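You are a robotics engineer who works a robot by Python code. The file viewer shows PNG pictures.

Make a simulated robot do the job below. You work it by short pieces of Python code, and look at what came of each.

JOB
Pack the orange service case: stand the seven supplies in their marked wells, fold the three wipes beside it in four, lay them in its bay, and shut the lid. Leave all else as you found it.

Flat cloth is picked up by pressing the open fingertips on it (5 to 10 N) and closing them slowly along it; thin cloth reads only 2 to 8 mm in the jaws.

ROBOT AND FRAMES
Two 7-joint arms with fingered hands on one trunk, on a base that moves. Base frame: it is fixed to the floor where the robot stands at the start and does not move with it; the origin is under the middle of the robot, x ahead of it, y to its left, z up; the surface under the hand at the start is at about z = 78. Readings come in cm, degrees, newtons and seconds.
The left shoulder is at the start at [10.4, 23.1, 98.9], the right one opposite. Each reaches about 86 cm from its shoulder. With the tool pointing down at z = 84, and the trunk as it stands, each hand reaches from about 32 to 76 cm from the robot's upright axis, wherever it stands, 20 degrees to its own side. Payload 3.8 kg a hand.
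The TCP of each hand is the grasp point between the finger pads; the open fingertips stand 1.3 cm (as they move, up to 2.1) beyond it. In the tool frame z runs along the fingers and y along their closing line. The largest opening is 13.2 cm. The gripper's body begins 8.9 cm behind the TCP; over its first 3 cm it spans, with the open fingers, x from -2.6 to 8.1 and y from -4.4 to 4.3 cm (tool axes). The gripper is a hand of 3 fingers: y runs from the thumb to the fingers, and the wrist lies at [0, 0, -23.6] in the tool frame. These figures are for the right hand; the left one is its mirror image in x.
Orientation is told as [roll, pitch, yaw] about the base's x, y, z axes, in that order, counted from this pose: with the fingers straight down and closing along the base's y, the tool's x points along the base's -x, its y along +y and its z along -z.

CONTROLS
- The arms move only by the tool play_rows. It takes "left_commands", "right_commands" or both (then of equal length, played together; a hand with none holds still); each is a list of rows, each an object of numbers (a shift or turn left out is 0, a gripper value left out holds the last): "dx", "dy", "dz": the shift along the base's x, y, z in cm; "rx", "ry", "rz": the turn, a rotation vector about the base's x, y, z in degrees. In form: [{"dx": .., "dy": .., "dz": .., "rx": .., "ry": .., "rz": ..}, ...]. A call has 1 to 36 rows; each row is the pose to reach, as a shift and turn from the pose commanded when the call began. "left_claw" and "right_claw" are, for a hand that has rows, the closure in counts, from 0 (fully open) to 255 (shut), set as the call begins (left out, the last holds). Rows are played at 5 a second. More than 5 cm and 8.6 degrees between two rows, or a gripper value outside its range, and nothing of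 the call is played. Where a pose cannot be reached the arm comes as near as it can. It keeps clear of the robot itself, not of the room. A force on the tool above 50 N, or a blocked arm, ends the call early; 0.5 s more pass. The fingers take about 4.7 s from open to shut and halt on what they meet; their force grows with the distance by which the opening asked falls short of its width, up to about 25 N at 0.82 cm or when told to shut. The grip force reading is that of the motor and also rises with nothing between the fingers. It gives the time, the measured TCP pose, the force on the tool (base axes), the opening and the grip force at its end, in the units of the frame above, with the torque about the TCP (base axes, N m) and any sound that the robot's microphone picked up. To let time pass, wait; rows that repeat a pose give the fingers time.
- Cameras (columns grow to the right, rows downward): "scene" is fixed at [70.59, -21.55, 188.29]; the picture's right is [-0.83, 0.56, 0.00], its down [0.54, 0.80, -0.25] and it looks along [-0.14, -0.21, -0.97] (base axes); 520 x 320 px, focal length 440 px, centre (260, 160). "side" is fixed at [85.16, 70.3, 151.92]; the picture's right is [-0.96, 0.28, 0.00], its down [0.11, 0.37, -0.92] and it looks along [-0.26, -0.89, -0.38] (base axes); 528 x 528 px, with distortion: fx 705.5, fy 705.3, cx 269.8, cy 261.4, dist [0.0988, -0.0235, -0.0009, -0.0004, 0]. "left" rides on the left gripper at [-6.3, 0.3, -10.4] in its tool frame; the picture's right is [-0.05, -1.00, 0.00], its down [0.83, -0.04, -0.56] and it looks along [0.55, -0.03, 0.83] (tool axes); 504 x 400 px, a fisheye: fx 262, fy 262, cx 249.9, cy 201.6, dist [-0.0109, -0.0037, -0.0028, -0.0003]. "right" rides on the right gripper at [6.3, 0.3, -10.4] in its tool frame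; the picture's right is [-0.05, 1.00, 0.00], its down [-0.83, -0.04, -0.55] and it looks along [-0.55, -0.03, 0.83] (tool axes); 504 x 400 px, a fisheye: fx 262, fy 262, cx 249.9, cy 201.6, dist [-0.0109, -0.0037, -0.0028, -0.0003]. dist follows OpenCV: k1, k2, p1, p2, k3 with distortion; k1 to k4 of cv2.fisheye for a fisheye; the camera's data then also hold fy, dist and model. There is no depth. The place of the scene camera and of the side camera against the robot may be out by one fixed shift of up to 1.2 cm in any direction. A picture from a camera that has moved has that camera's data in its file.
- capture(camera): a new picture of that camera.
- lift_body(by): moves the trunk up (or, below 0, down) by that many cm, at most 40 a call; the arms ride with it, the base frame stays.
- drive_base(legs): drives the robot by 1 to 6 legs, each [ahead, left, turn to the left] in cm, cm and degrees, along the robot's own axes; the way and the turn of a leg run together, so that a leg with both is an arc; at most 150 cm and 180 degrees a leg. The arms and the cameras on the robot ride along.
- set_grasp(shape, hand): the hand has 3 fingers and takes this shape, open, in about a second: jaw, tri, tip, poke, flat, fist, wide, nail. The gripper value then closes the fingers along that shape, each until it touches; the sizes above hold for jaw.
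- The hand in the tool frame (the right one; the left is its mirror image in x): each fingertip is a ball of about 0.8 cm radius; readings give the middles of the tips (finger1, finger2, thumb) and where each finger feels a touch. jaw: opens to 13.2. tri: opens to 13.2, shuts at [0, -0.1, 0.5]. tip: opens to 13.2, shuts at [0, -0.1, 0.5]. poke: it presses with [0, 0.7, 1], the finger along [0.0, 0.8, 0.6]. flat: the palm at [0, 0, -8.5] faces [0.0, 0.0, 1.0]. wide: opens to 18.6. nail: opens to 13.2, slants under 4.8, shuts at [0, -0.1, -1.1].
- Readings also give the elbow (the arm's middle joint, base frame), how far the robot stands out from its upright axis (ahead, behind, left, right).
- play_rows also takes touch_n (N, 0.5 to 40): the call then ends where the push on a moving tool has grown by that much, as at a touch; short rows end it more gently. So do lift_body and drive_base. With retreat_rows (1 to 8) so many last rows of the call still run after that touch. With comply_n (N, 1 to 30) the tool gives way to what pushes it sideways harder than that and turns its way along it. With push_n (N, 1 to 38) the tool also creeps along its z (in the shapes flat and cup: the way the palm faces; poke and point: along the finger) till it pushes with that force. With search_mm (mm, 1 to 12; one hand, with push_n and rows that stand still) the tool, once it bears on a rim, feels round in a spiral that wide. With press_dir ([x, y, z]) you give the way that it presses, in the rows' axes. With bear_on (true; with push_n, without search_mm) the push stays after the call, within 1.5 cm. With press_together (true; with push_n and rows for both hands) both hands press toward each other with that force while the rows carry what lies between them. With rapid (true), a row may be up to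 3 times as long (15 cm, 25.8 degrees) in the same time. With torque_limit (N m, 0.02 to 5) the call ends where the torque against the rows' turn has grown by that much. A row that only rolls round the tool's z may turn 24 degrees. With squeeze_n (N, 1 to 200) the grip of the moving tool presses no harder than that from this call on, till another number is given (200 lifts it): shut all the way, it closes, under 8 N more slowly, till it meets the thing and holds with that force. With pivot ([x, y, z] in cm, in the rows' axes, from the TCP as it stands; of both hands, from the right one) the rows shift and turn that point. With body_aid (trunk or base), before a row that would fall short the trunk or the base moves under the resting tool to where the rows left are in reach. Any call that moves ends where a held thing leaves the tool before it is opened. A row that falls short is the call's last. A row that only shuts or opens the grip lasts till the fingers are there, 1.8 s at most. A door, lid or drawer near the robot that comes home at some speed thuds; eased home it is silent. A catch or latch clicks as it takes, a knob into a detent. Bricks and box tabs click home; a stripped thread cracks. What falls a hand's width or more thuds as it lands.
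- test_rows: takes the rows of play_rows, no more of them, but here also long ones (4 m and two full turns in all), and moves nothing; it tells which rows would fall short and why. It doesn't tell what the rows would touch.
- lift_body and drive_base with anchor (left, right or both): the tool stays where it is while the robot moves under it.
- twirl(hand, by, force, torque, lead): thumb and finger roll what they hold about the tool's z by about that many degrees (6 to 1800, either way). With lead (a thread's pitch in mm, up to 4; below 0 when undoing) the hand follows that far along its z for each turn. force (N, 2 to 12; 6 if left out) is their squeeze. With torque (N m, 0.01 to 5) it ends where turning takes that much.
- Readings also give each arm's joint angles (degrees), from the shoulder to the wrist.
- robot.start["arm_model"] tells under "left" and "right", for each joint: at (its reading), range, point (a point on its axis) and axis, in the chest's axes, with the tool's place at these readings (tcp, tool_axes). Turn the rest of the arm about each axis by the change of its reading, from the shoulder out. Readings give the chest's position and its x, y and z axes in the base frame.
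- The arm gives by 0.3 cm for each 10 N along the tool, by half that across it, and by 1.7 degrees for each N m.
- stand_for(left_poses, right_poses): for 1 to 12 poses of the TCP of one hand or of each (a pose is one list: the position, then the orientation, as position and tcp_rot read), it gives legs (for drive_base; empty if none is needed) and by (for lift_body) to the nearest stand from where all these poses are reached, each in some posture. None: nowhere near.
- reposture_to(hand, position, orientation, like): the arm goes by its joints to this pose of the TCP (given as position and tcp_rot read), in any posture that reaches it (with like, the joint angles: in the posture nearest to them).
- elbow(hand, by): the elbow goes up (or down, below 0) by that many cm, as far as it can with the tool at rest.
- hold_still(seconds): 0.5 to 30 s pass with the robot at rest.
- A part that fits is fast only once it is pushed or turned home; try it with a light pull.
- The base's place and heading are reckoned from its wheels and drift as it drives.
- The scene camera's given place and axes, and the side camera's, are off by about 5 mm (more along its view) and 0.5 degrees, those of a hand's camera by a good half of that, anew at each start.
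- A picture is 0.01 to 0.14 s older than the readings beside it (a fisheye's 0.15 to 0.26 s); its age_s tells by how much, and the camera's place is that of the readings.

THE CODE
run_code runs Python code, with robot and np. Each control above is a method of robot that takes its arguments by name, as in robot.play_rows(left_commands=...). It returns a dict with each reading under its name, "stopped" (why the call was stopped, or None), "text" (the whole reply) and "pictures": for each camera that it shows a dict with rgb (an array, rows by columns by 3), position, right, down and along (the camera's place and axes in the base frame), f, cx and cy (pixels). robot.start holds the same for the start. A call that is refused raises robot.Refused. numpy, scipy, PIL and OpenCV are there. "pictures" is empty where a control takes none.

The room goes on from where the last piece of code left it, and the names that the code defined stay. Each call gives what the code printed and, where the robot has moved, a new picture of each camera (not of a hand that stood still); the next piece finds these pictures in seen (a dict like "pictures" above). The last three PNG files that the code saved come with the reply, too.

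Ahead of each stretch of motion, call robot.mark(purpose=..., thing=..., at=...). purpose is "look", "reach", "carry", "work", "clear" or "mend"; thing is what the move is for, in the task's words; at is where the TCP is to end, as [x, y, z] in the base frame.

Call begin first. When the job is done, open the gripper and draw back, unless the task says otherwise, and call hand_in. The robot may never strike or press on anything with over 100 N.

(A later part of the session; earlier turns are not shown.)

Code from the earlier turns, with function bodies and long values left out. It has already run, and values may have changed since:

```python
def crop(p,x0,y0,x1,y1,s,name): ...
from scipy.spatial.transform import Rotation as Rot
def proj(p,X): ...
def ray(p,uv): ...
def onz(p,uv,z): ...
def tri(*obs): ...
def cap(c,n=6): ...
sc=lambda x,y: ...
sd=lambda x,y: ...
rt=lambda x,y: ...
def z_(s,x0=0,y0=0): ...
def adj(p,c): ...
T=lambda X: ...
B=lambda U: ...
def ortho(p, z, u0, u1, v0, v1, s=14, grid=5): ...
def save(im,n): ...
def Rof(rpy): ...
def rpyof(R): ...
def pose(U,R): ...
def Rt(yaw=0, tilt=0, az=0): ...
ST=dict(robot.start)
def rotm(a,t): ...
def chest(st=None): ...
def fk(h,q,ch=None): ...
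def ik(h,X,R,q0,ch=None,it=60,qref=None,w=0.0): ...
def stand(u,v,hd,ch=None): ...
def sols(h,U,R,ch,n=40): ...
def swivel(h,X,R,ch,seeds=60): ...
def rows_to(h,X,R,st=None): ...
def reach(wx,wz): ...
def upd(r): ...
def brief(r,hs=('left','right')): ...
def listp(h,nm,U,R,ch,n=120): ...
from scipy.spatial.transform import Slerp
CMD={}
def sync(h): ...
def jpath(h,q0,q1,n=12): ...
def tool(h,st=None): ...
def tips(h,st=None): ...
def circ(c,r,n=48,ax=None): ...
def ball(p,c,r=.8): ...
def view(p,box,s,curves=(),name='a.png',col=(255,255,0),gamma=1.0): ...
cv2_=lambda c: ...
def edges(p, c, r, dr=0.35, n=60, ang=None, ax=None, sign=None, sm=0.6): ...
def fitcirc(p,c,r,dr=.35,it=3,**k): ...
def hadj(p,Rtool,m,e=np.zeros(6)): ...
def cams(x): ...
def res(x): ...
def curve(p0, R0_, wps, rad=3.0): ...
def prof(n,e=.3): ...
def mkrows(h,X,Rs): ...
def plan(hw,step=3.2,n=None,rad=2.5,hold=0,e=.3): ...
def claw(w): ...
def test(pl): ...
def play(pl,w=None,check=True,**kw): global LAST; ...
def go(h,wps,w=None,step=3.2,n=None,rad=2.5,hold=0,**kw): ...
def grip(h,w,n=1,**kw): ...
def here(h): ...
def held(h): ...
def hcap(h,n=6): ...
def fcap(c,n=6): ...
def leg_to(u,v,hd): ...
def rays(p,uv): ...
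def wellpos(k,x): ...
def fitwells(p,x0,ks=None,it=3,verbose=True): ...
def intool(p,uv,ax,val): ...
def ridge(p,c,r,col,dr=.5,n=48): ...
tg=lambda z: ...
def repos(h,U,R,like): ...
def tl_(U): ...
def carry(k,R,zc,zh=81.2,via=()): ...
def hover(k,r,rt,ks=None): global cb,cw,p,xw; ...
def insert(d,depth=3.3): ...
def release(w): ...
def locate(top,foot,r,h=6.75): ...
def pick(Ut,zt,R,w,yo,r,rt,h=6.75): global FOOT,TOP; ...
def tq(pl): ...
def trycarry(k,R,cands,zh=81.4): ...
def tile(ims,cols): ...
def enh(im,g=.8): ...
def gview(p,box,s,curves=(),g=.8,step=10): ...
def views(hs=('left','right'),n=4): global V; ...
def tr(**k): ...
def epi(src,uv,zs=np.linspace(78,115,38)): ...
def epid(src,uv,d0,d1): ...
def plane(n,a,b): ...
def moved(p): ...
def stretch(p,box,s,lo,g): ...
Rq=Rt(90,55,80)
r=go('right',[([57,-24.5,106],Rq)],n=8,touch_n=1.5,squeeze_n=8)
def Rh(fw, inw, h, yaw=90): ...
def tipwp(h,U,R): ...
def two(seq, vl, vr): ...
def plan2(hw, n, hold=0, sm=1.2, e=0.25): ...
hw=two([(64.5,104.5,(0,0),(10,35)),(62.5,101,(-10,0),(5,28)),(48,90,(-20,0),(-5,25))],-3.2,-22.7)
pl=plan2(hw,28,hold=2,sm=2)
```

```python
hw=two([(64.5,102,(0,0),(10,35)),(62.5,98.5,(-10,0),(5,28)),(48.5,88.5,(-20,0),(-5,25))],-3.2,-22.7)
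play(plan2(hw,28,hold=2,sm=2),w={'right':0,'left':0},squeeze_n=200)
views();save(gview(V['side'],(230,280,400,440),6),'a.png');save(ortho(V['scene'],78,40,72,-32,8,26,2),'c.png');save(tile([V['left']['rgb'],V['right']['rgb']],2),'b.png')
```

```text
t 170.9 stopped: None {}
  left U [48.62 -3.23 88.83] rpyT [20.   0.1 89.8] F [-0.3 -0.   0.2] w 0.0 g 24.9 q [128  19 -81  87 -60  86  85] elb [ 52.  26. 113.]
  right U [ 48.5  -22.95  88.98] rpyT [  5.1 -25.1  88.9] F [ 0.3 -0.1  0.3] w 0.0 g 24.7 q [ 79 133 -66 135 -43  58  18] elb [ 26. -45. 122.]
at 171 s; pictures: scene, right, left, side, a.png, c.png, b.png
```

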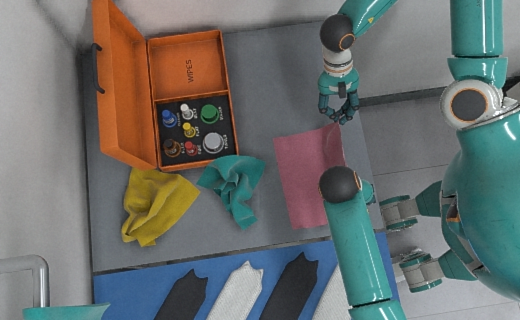

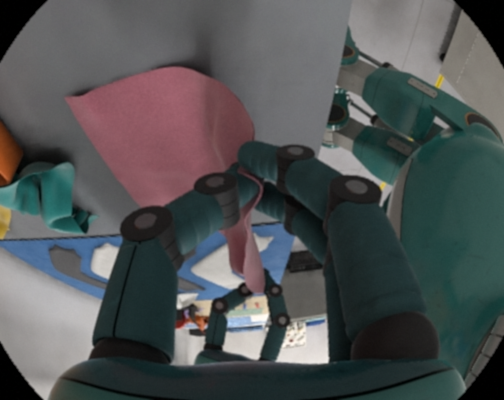

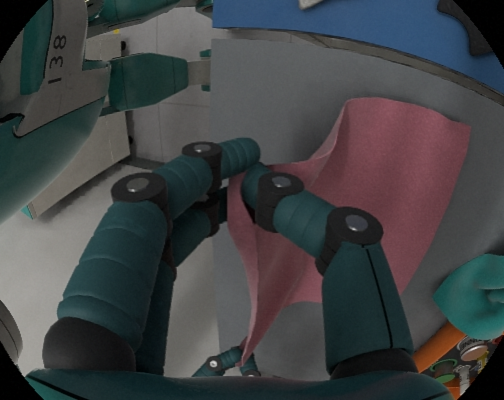

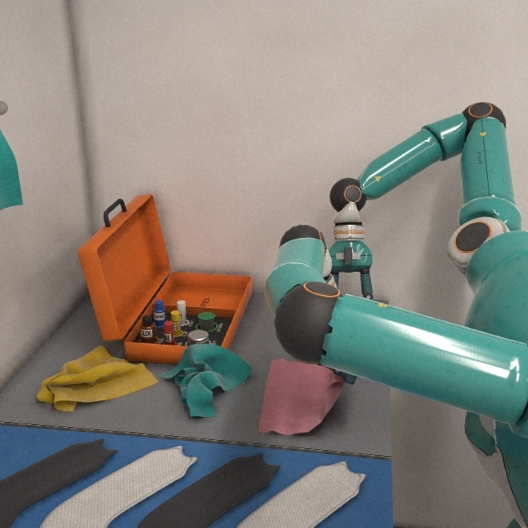

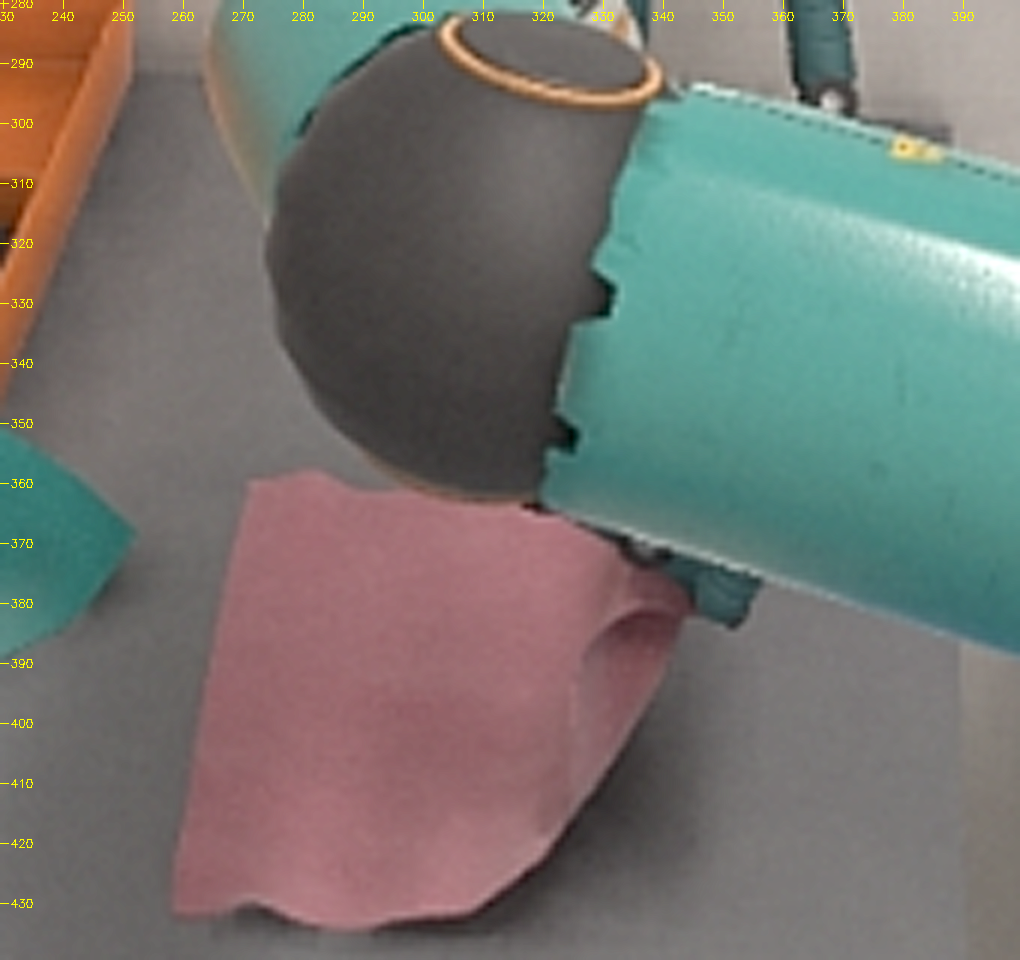

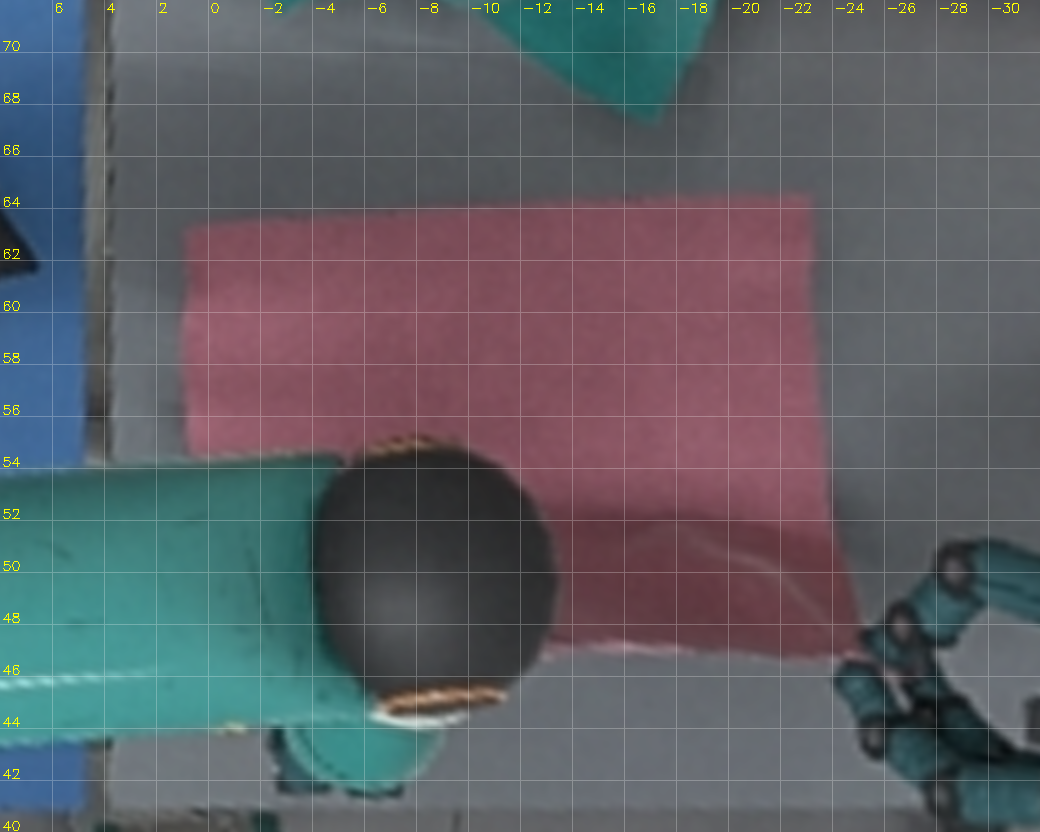

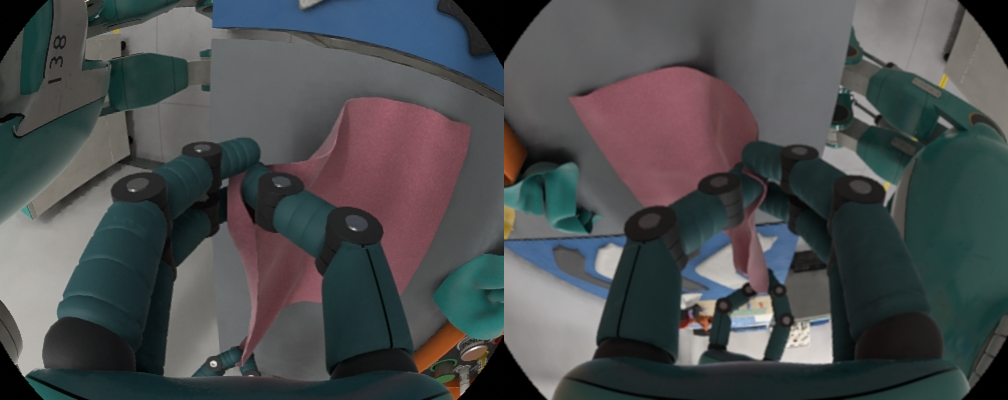

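```python
def two2(seq):
    return {'left':[tipwp('left',a,Rh(*b,'left')) for a,b,c,d in seq],'right':[tipwp('right',c,Rh(*d,'right')) for a,b,c,d in seq]}
robot.mark(purpose='work',thing='pink wipe',at=[float(x) for x in B([62,-12,80.5])])
hw=two2([([53,-2.7,88],(-22,4),[53.6,-22.4,88],(-12,22)),([58,-2.3,85],(-25,8),[59,-22.1,85],(-20,16)),([61.2,-2.05,81.2],(-25,10),[62.5,-21.9,81.2],(-25,12))])
play(plan2(hw,18,hold=2,sm=2))
views();save(gview(V['side'],(230,320,370,445),7),'a.png');save(ortho(V['scene'],78,44,72,-32,8,26,2),'c.png');save(tile([gview(V['left'],(90,50,400,380),2.2),gview(V['right'],(110,50,420,380),2.2)],2),'b.png')
```

```text
t 175.0 stopped: None {}
  left U [61.34 -2.   81.54] rpyT [24.9  9.1 92.1] F [-0.3 -0.1  0.3] w 0.0 g 25.4 q [117  13 -82  53 -62  89  55] elb [ 52.  25. 106.]
  right U [ 62.67 -22.    81.65] rpyT [ 25.1 -11.2  87.5] F [-0.1 -0.2  0.5] w 0.0 g 25.2 q [ 83  84 -60  92 -65  95  36] elb [ 47. -42. 107.]
at 175 s; pictures: scene, right, left, side, a.png, c.png, b.png
```

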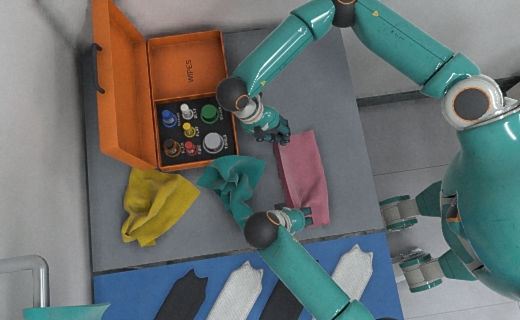

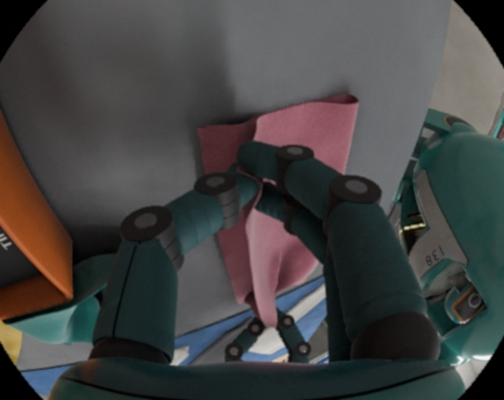

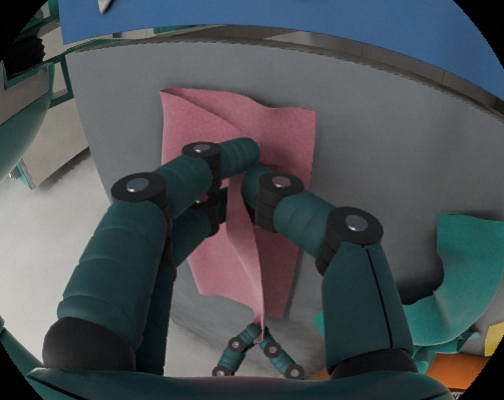

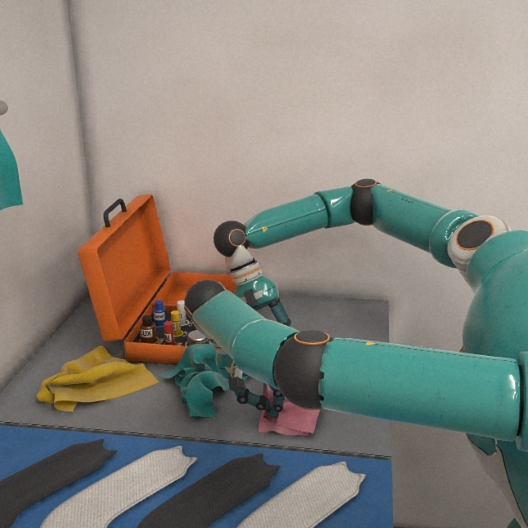

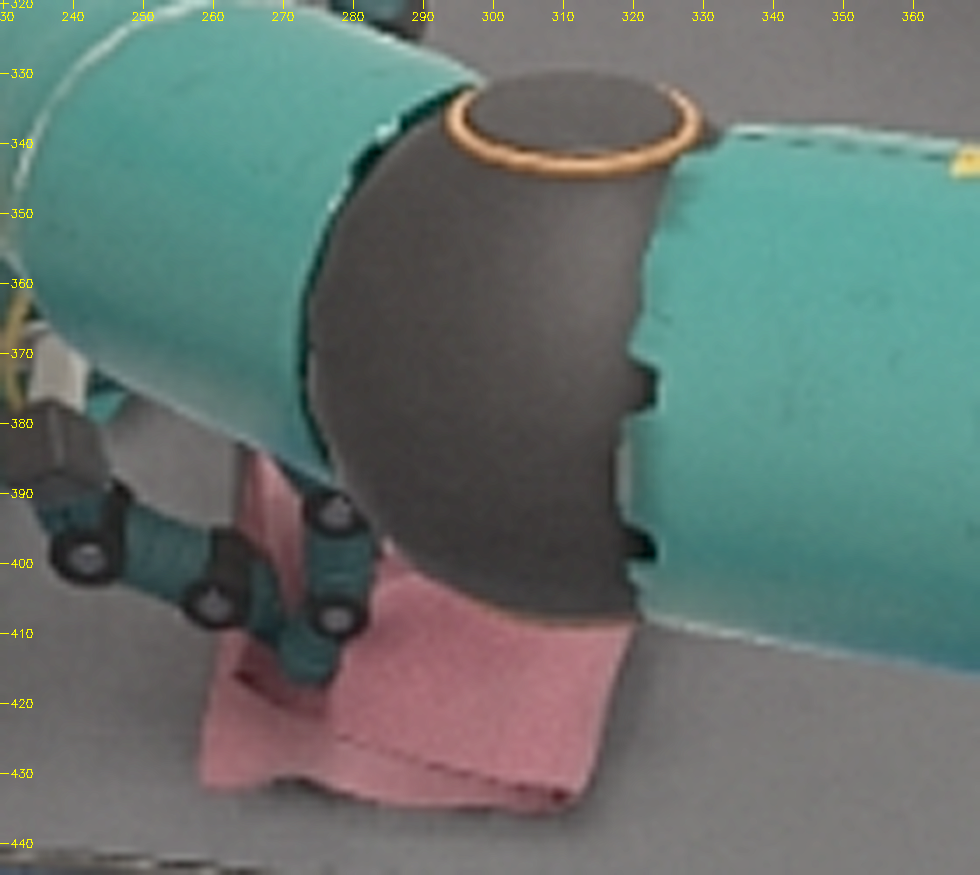

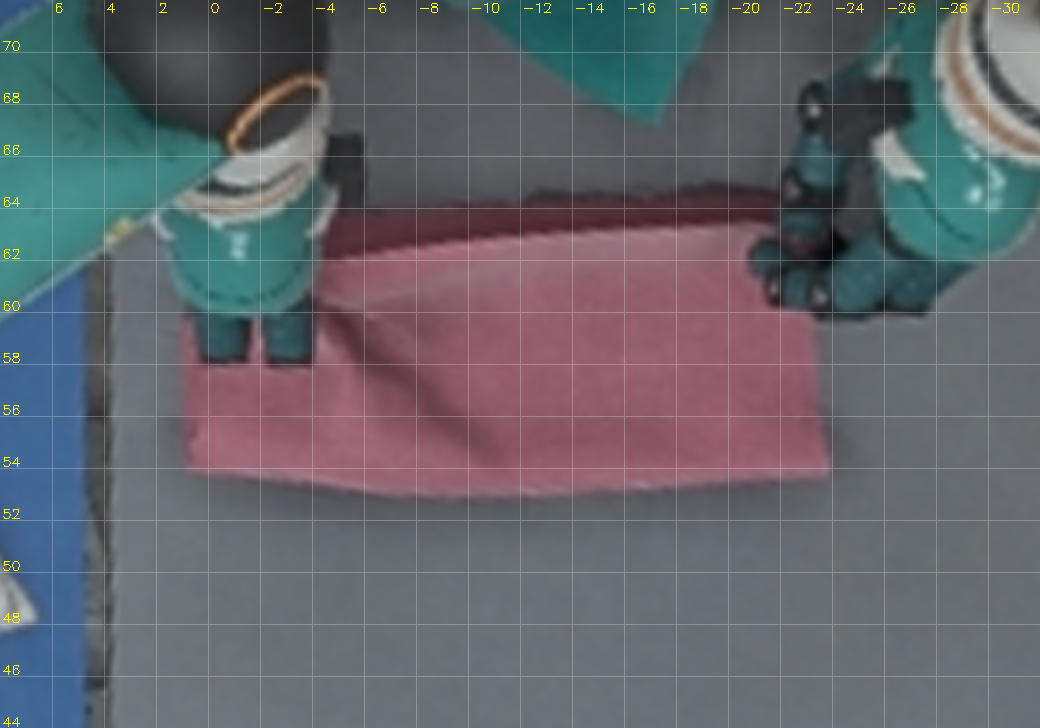

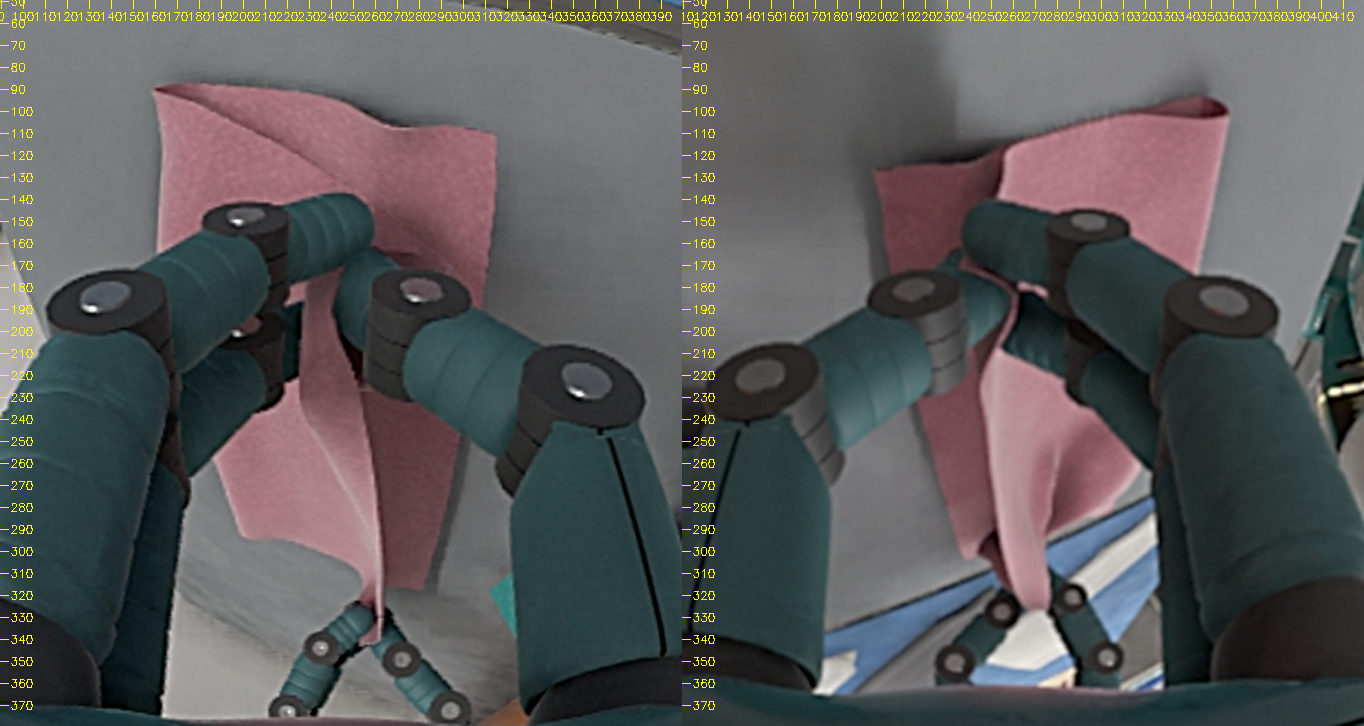

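```python
hw=two2([([54,-2.4,86.3],(-32,18),[56.5,-22.1,86],(-25,14)),([57,-2.25,83],(-38,27),[60,-21.9,83],(-30,12)),([58.4,-2.2,80.4],(-40,30),[61.7,-21.9,80.3],(-32,12))])
play(plan2(hw,18,hold=2,sm=1))
views();save(gview(V['side'],(230,320,370,445),7),'a.png');save(ortho(V['scene'],78,44,72,-32,8,26,2),'c.png');save(tile([gview(V['left'],(90,50,400,380),2.2,step=20),gview(V['right'],(110,50,420,380),2.2,step=20)],2),'b.png')
```

```text
t 179.1 stopped: None {}
  left U [58.65 -2.07 80.65] rpyT [39.6 23.8 98.6] F [ 0.  -0.8  0.3] w 0.0 g 24.9 q [107  18 -75  56 -54  87  49] elb [ 52.  29. 101.]
  right U [ 61.93 -21.96  80.74] rpyT [ 31.8 -10.6  86.8] F [-0.3  0.5  0.4] w 0.0 g 25.1 q [ 82  80 -60  87 -64 101  35] elb [ 48. -41. 105.]
at 179 s; pictures: scene, right, left, side, a.png, c.png, b.png
```

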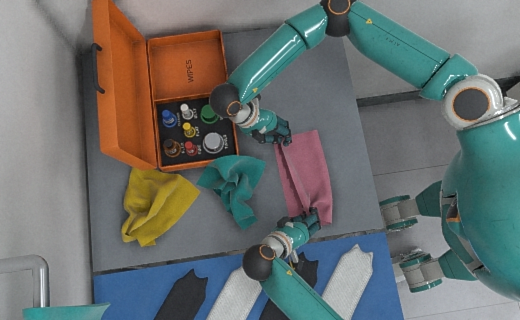

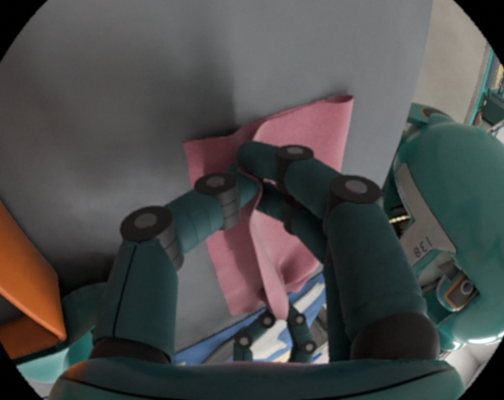

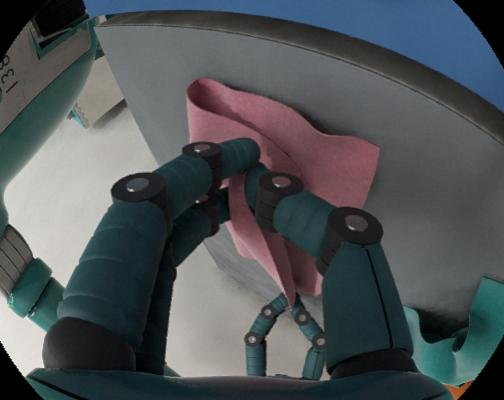

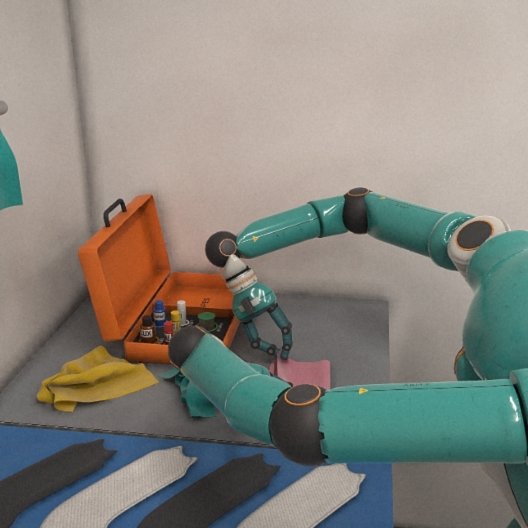

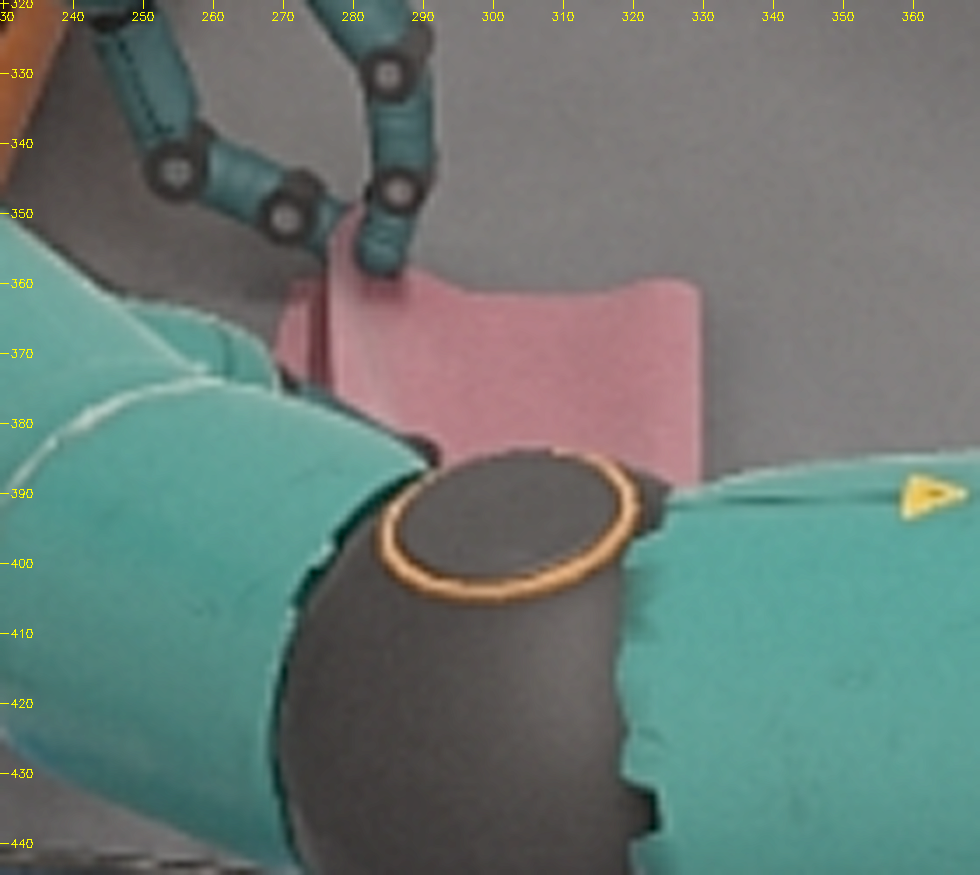

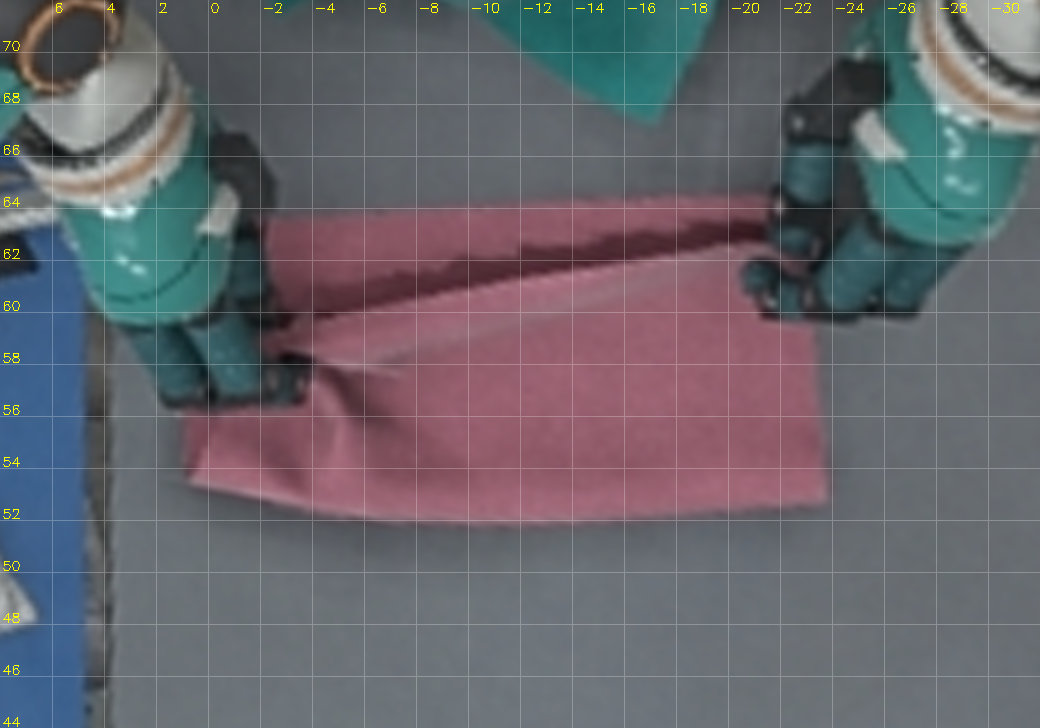

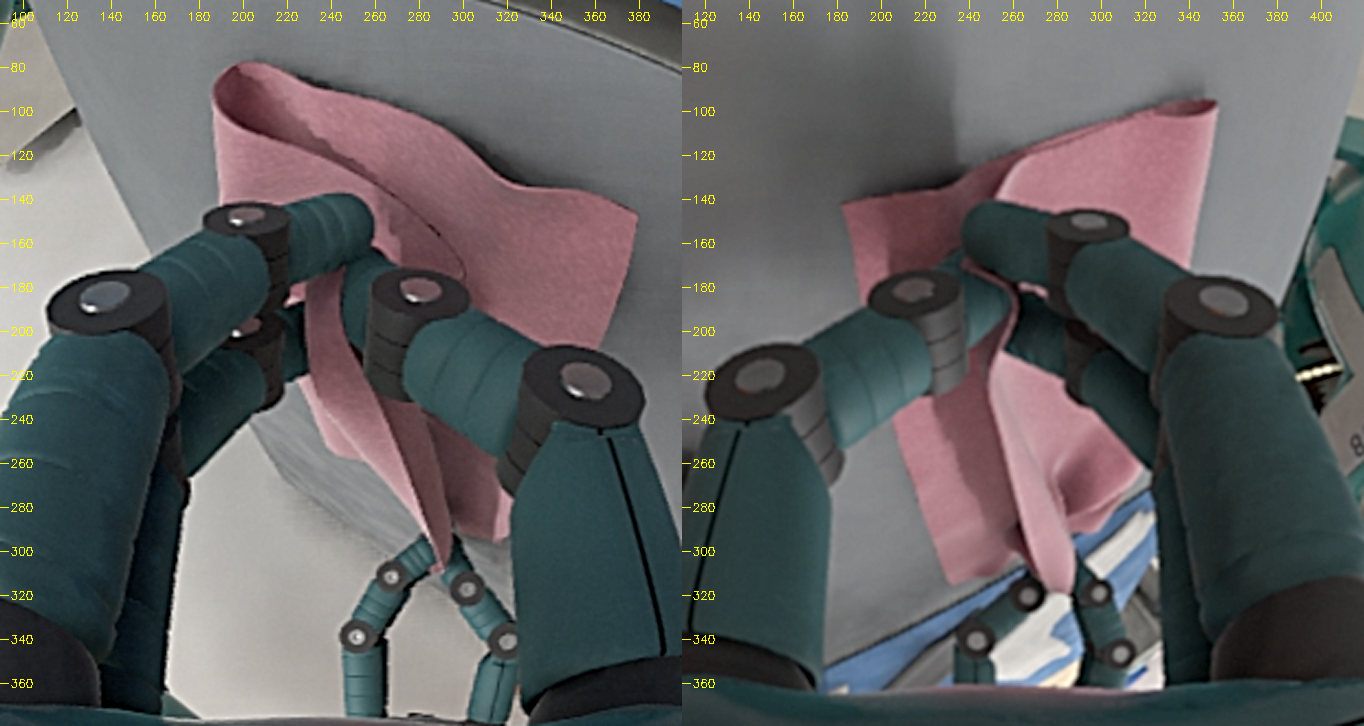

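```python
robot.mark(purpose='clear',thing='pink wipe',at=[float(x) for x in B([62,-30,90])])
grip(['left','right'],2.6)
Ul=here('left');Ur=here('right')
play(plan2({'left':[(Ul+[3,1.5,1.2],CMD['left'][1]),(Ul+[3,7,8],Rh(-15,20,'left'))],'right':[(Ur+[2.5,-1,1.5],CMD['right'][1]),(Ur+[0,-6,8],Rh(-10,12,'right'))]},10,hold=1))
views();save(gview(V['side'],(230,320,370,445),7),'a.png');save(ortho(V['scene'],78.3,44,72,-32,8,26,2),'c.png');save(tile([gview(V['left'],(90,50,400,380),2.2,step=20),gview(V['right'],(110,50,420,380),2.2,step=20)],2),'b.png')
```

```text
t 180.2 stopped: None {}
  left U [58.64 -2.06 80.67] rpyT [39.6 23.9 98.6] F [-0.1  0.   0.2] w 2.75 g 0.1 q [107  18 -75  56 -54  87  49] elb [ 52.  29. 101.]
  right U [ 61.93 -21.96  80.75] rpyT [ 32.3 -10.7  86.7] F [-0.1 -0.3  0.3] w 2.7 g 0.0 q [ 83  80 -61  86 -64 101  35] elb [ 48. -41. 105.]
t 182.6 stopped: None {}
  left U [61.63  5.   88.64] rpyT [15.  19.6 92.5] F [-0.2  0.1  0. ] w 2.69 g 0.1 q [117  38 -76  84 -63  78  62] elb [ 52.  38. 110.]
  right U [ 61.92 -27.97  88.79] rpyT [ 10.2 -12.2  89.1] F [-0.1 -0.3  0. ] w 2.66 g 0.1 q [ 80 104 -53 103 -62  87  30] elb [ 39. -46. 114.]
at 183 s; pictures: scene, right, left, side, a.png, c.png, b.png
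```

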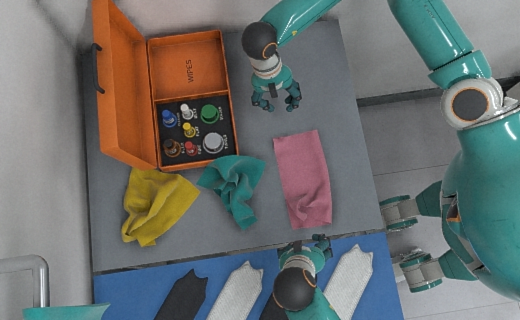

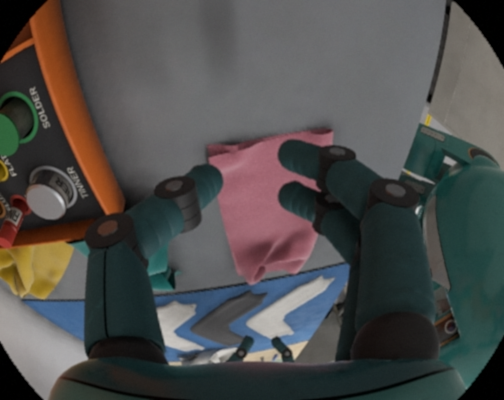

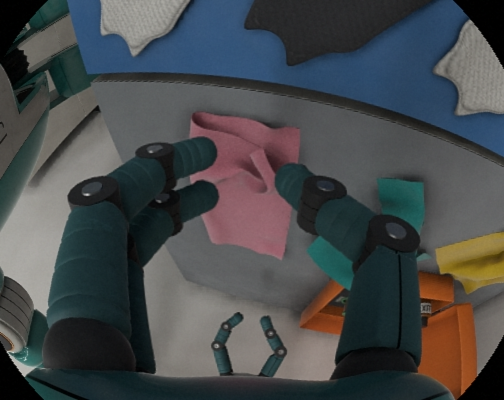

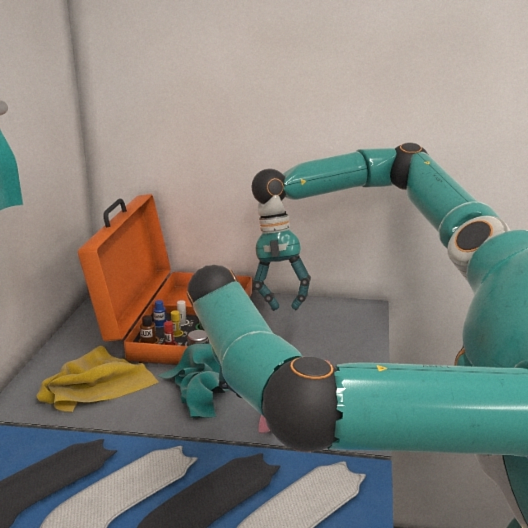

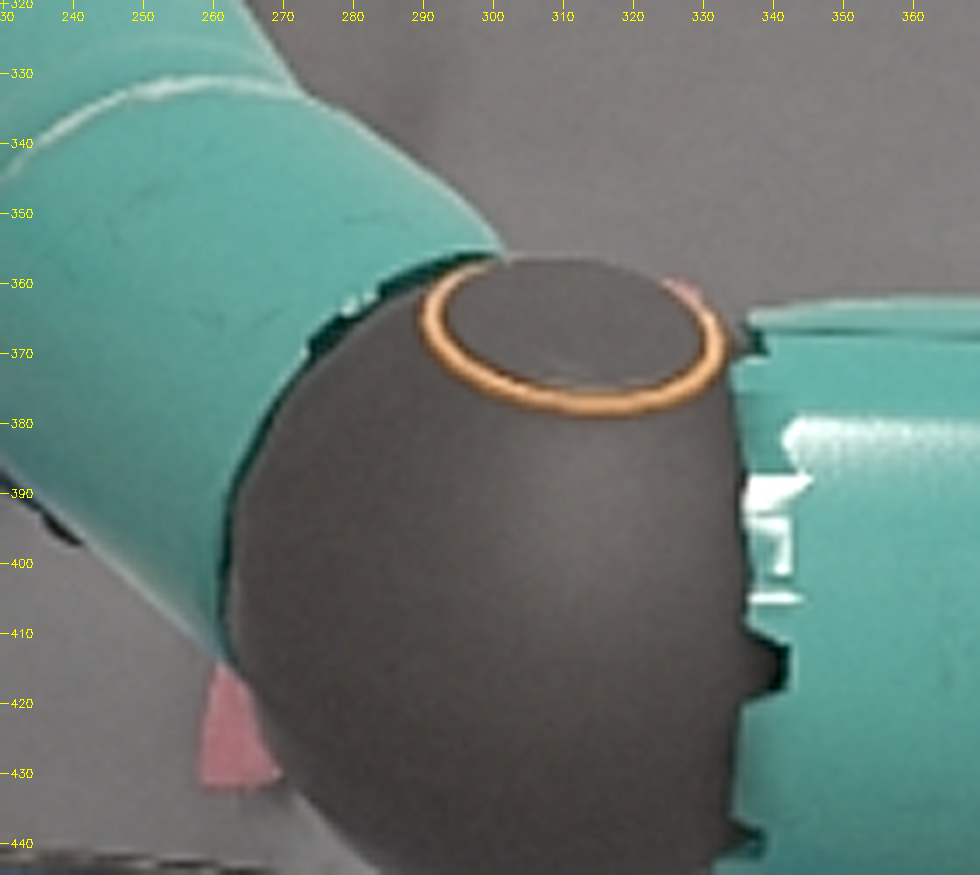

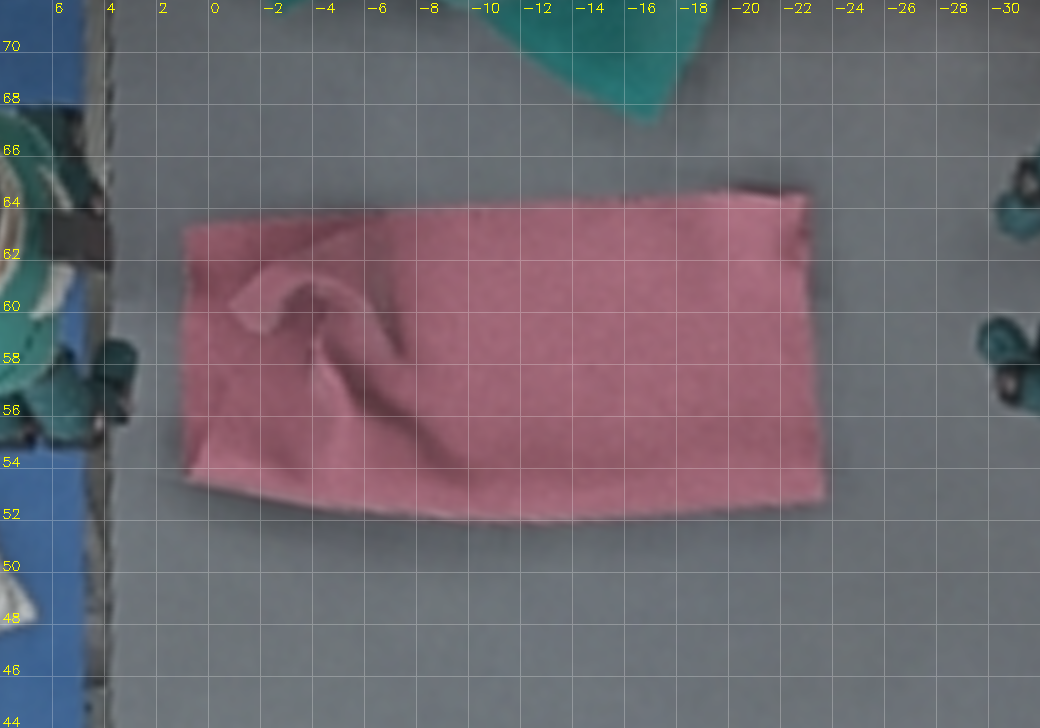

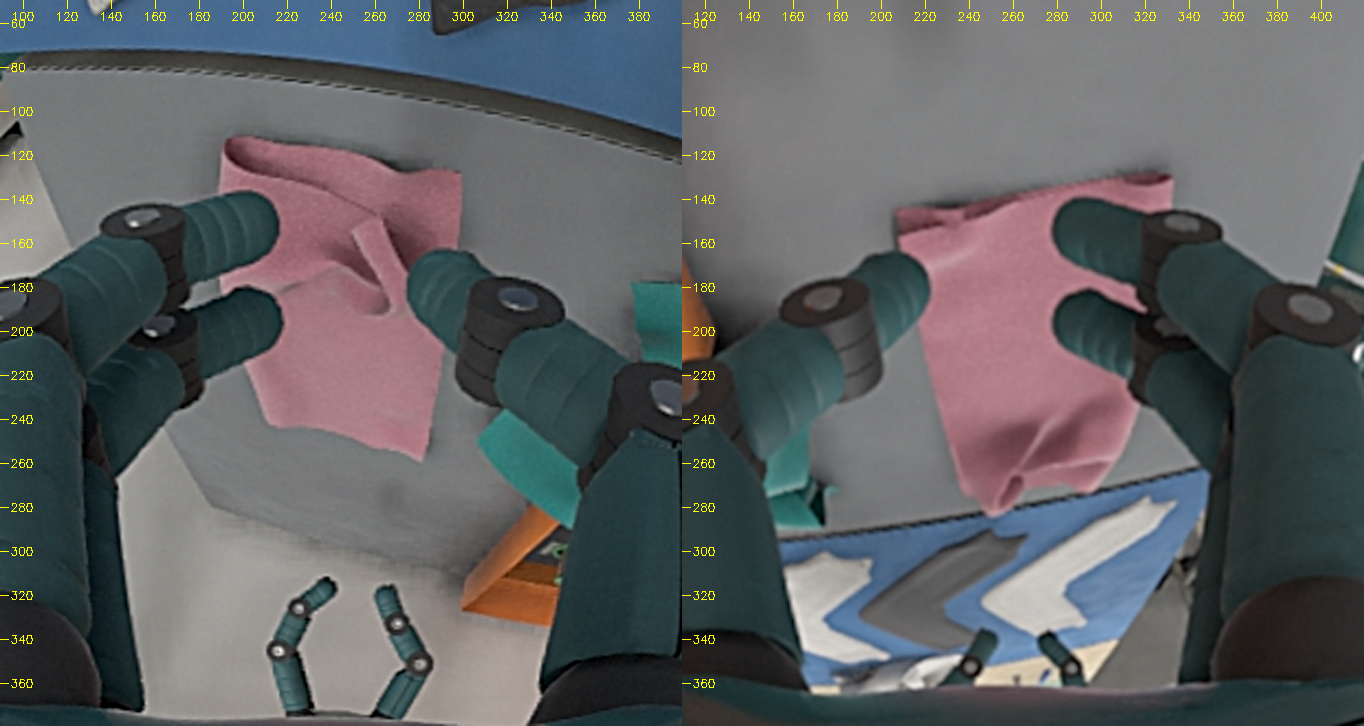

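```python
V={'scene':fcap('scene',12),'side':fcap('side',4),'left':hcap('left',8),'right':hcap('right',8)}
save(tile([gview(V['left'],(215,115,305,205),8,g=1.1),gview(V['right'],(228,225,300,297),10,g=1.1),gview(V['scene'],(280,188,335,235),13,g=1.1,step=5)],2),'a.png')
```

```text
at 183 s; pictures: a.png
```

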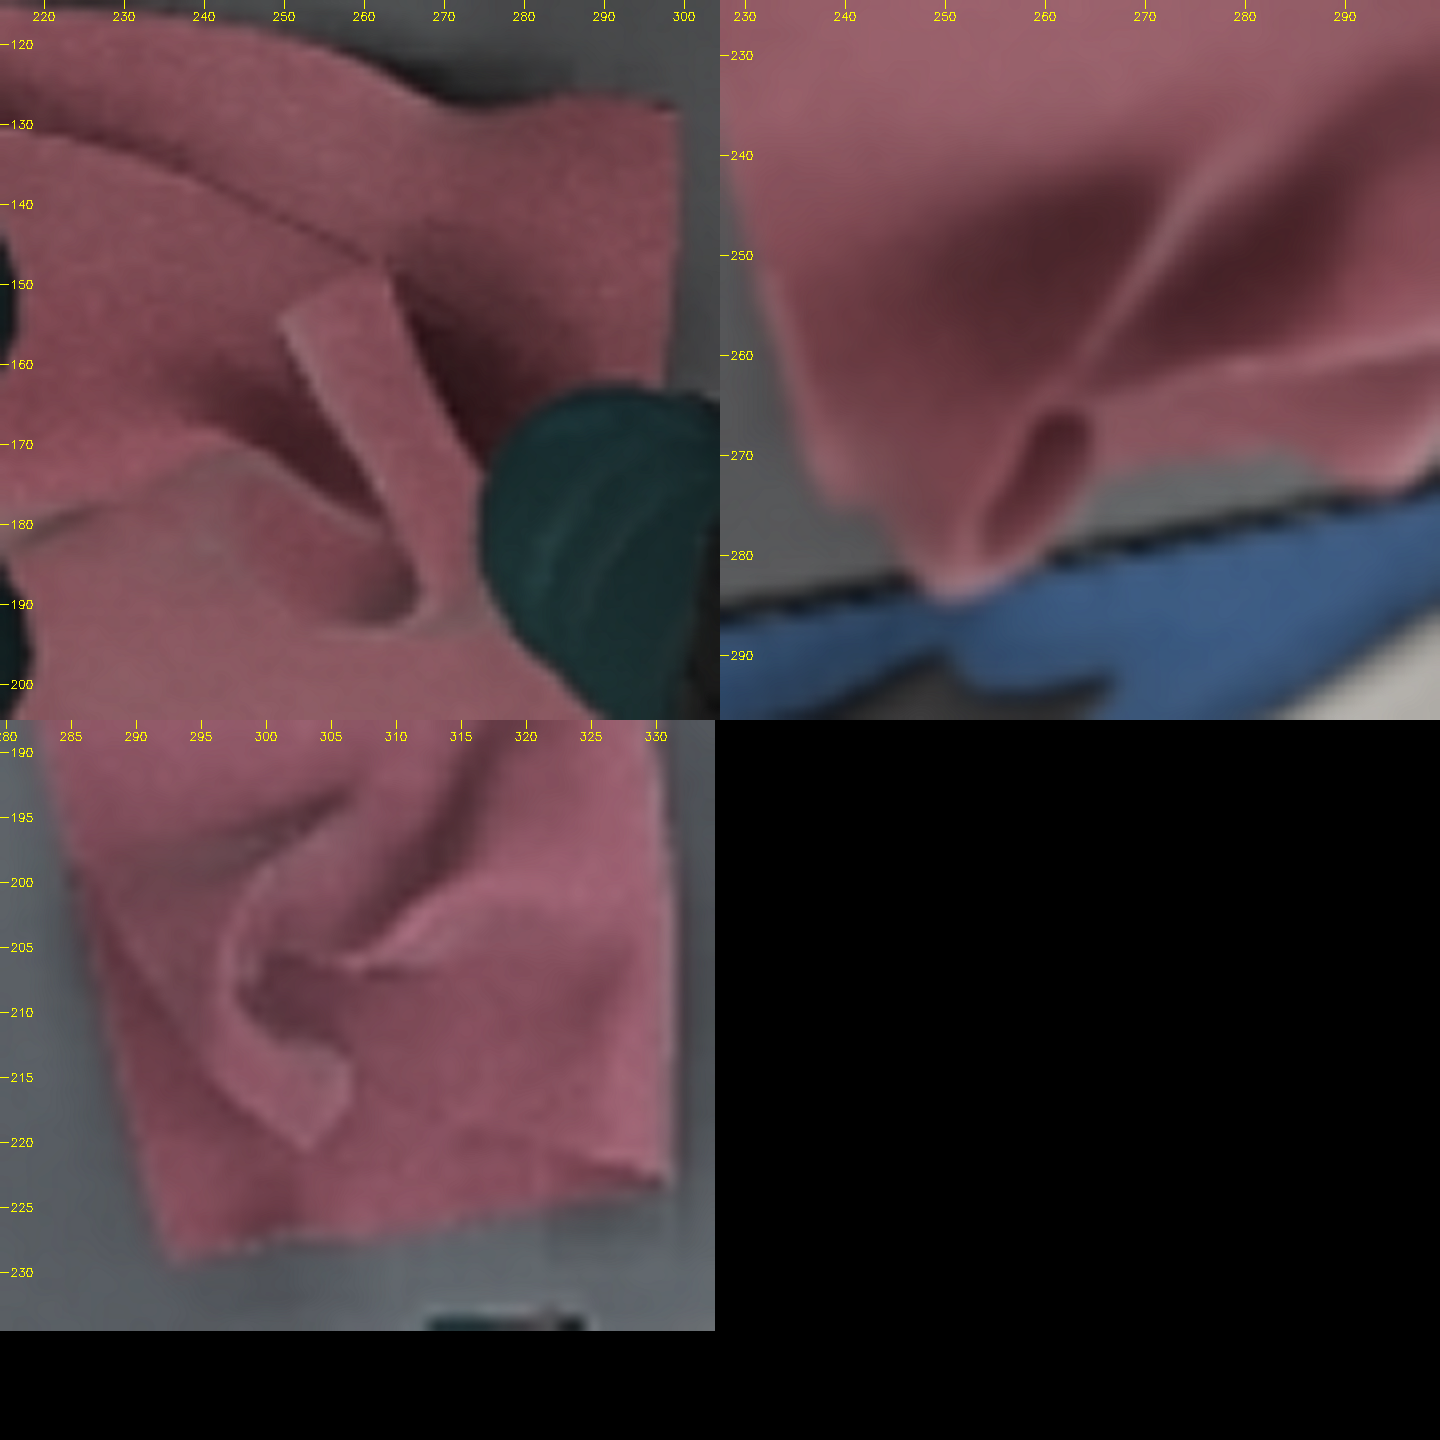

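```python
print('tip',tr(left=(262,147),scene=(303,220.5)));print('v2',tr(left=(250,154),scene=(306.5,214.5)));print('ridge',tr(left=(269,190),scene=(297,206),right=(251,283)))
print('cornerB',tr(left=(299,128),scene=(293,229.5)),'foldL',tr(left=(191,114),scene=(331,223)),'cusp',tr(left=(243,169),scene=(307,206)))
print(T(V['left']['position']))
```

```text
tip (array([60.5 , -0.68, 79.78]), [0.04, 0.04])
v2 (array([59.38, -2.03, 79.5 ]), [0.05, 0.05])
ridge (array([61.56, -3.89, 81.93]), [0.33, 0.22, 0.27])
cornerB (array([63.22,  1.02, 78.44]), [0.09, 0.09]) foldL (array([53.63,  0.83, 78.58]), [0.02, 0.02]) cusp (array([58.82, -4.05, 79.63]), [0.04, 0.04])
[63.87 14.11 96.1 ]
at 183 s; pictures: none, as the robot has not moved
```

```python
robot.mark(purpose='mend',thing='pink wipe',at=[float(x) for x in B([60.25,-1.7,80.5])])
Rq=Rt(115,10,-70)
go('left',[tipwp('left',[60.25,-1.5,84],Rq),tipwp('left',[60.25,-1.75,80.0],Rq)],n=10,rad=1.5,hold=1)
p=hcap('left');save(gview(p,(160,90,350,270),5,g=1),'a.png')
```

```text
t 185.1 stopped: None {}
  left U [60.16 -1.74 80.36] rpyT [  1.    9.9 114.7] F [-0.4  0.1  0.1] w 2.69 g 0.1 q [124  25 -91  92 -85  65 109] elb [ 53.  30. 111.]
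at 185 s; pictures: scene, left, side, a.png
```

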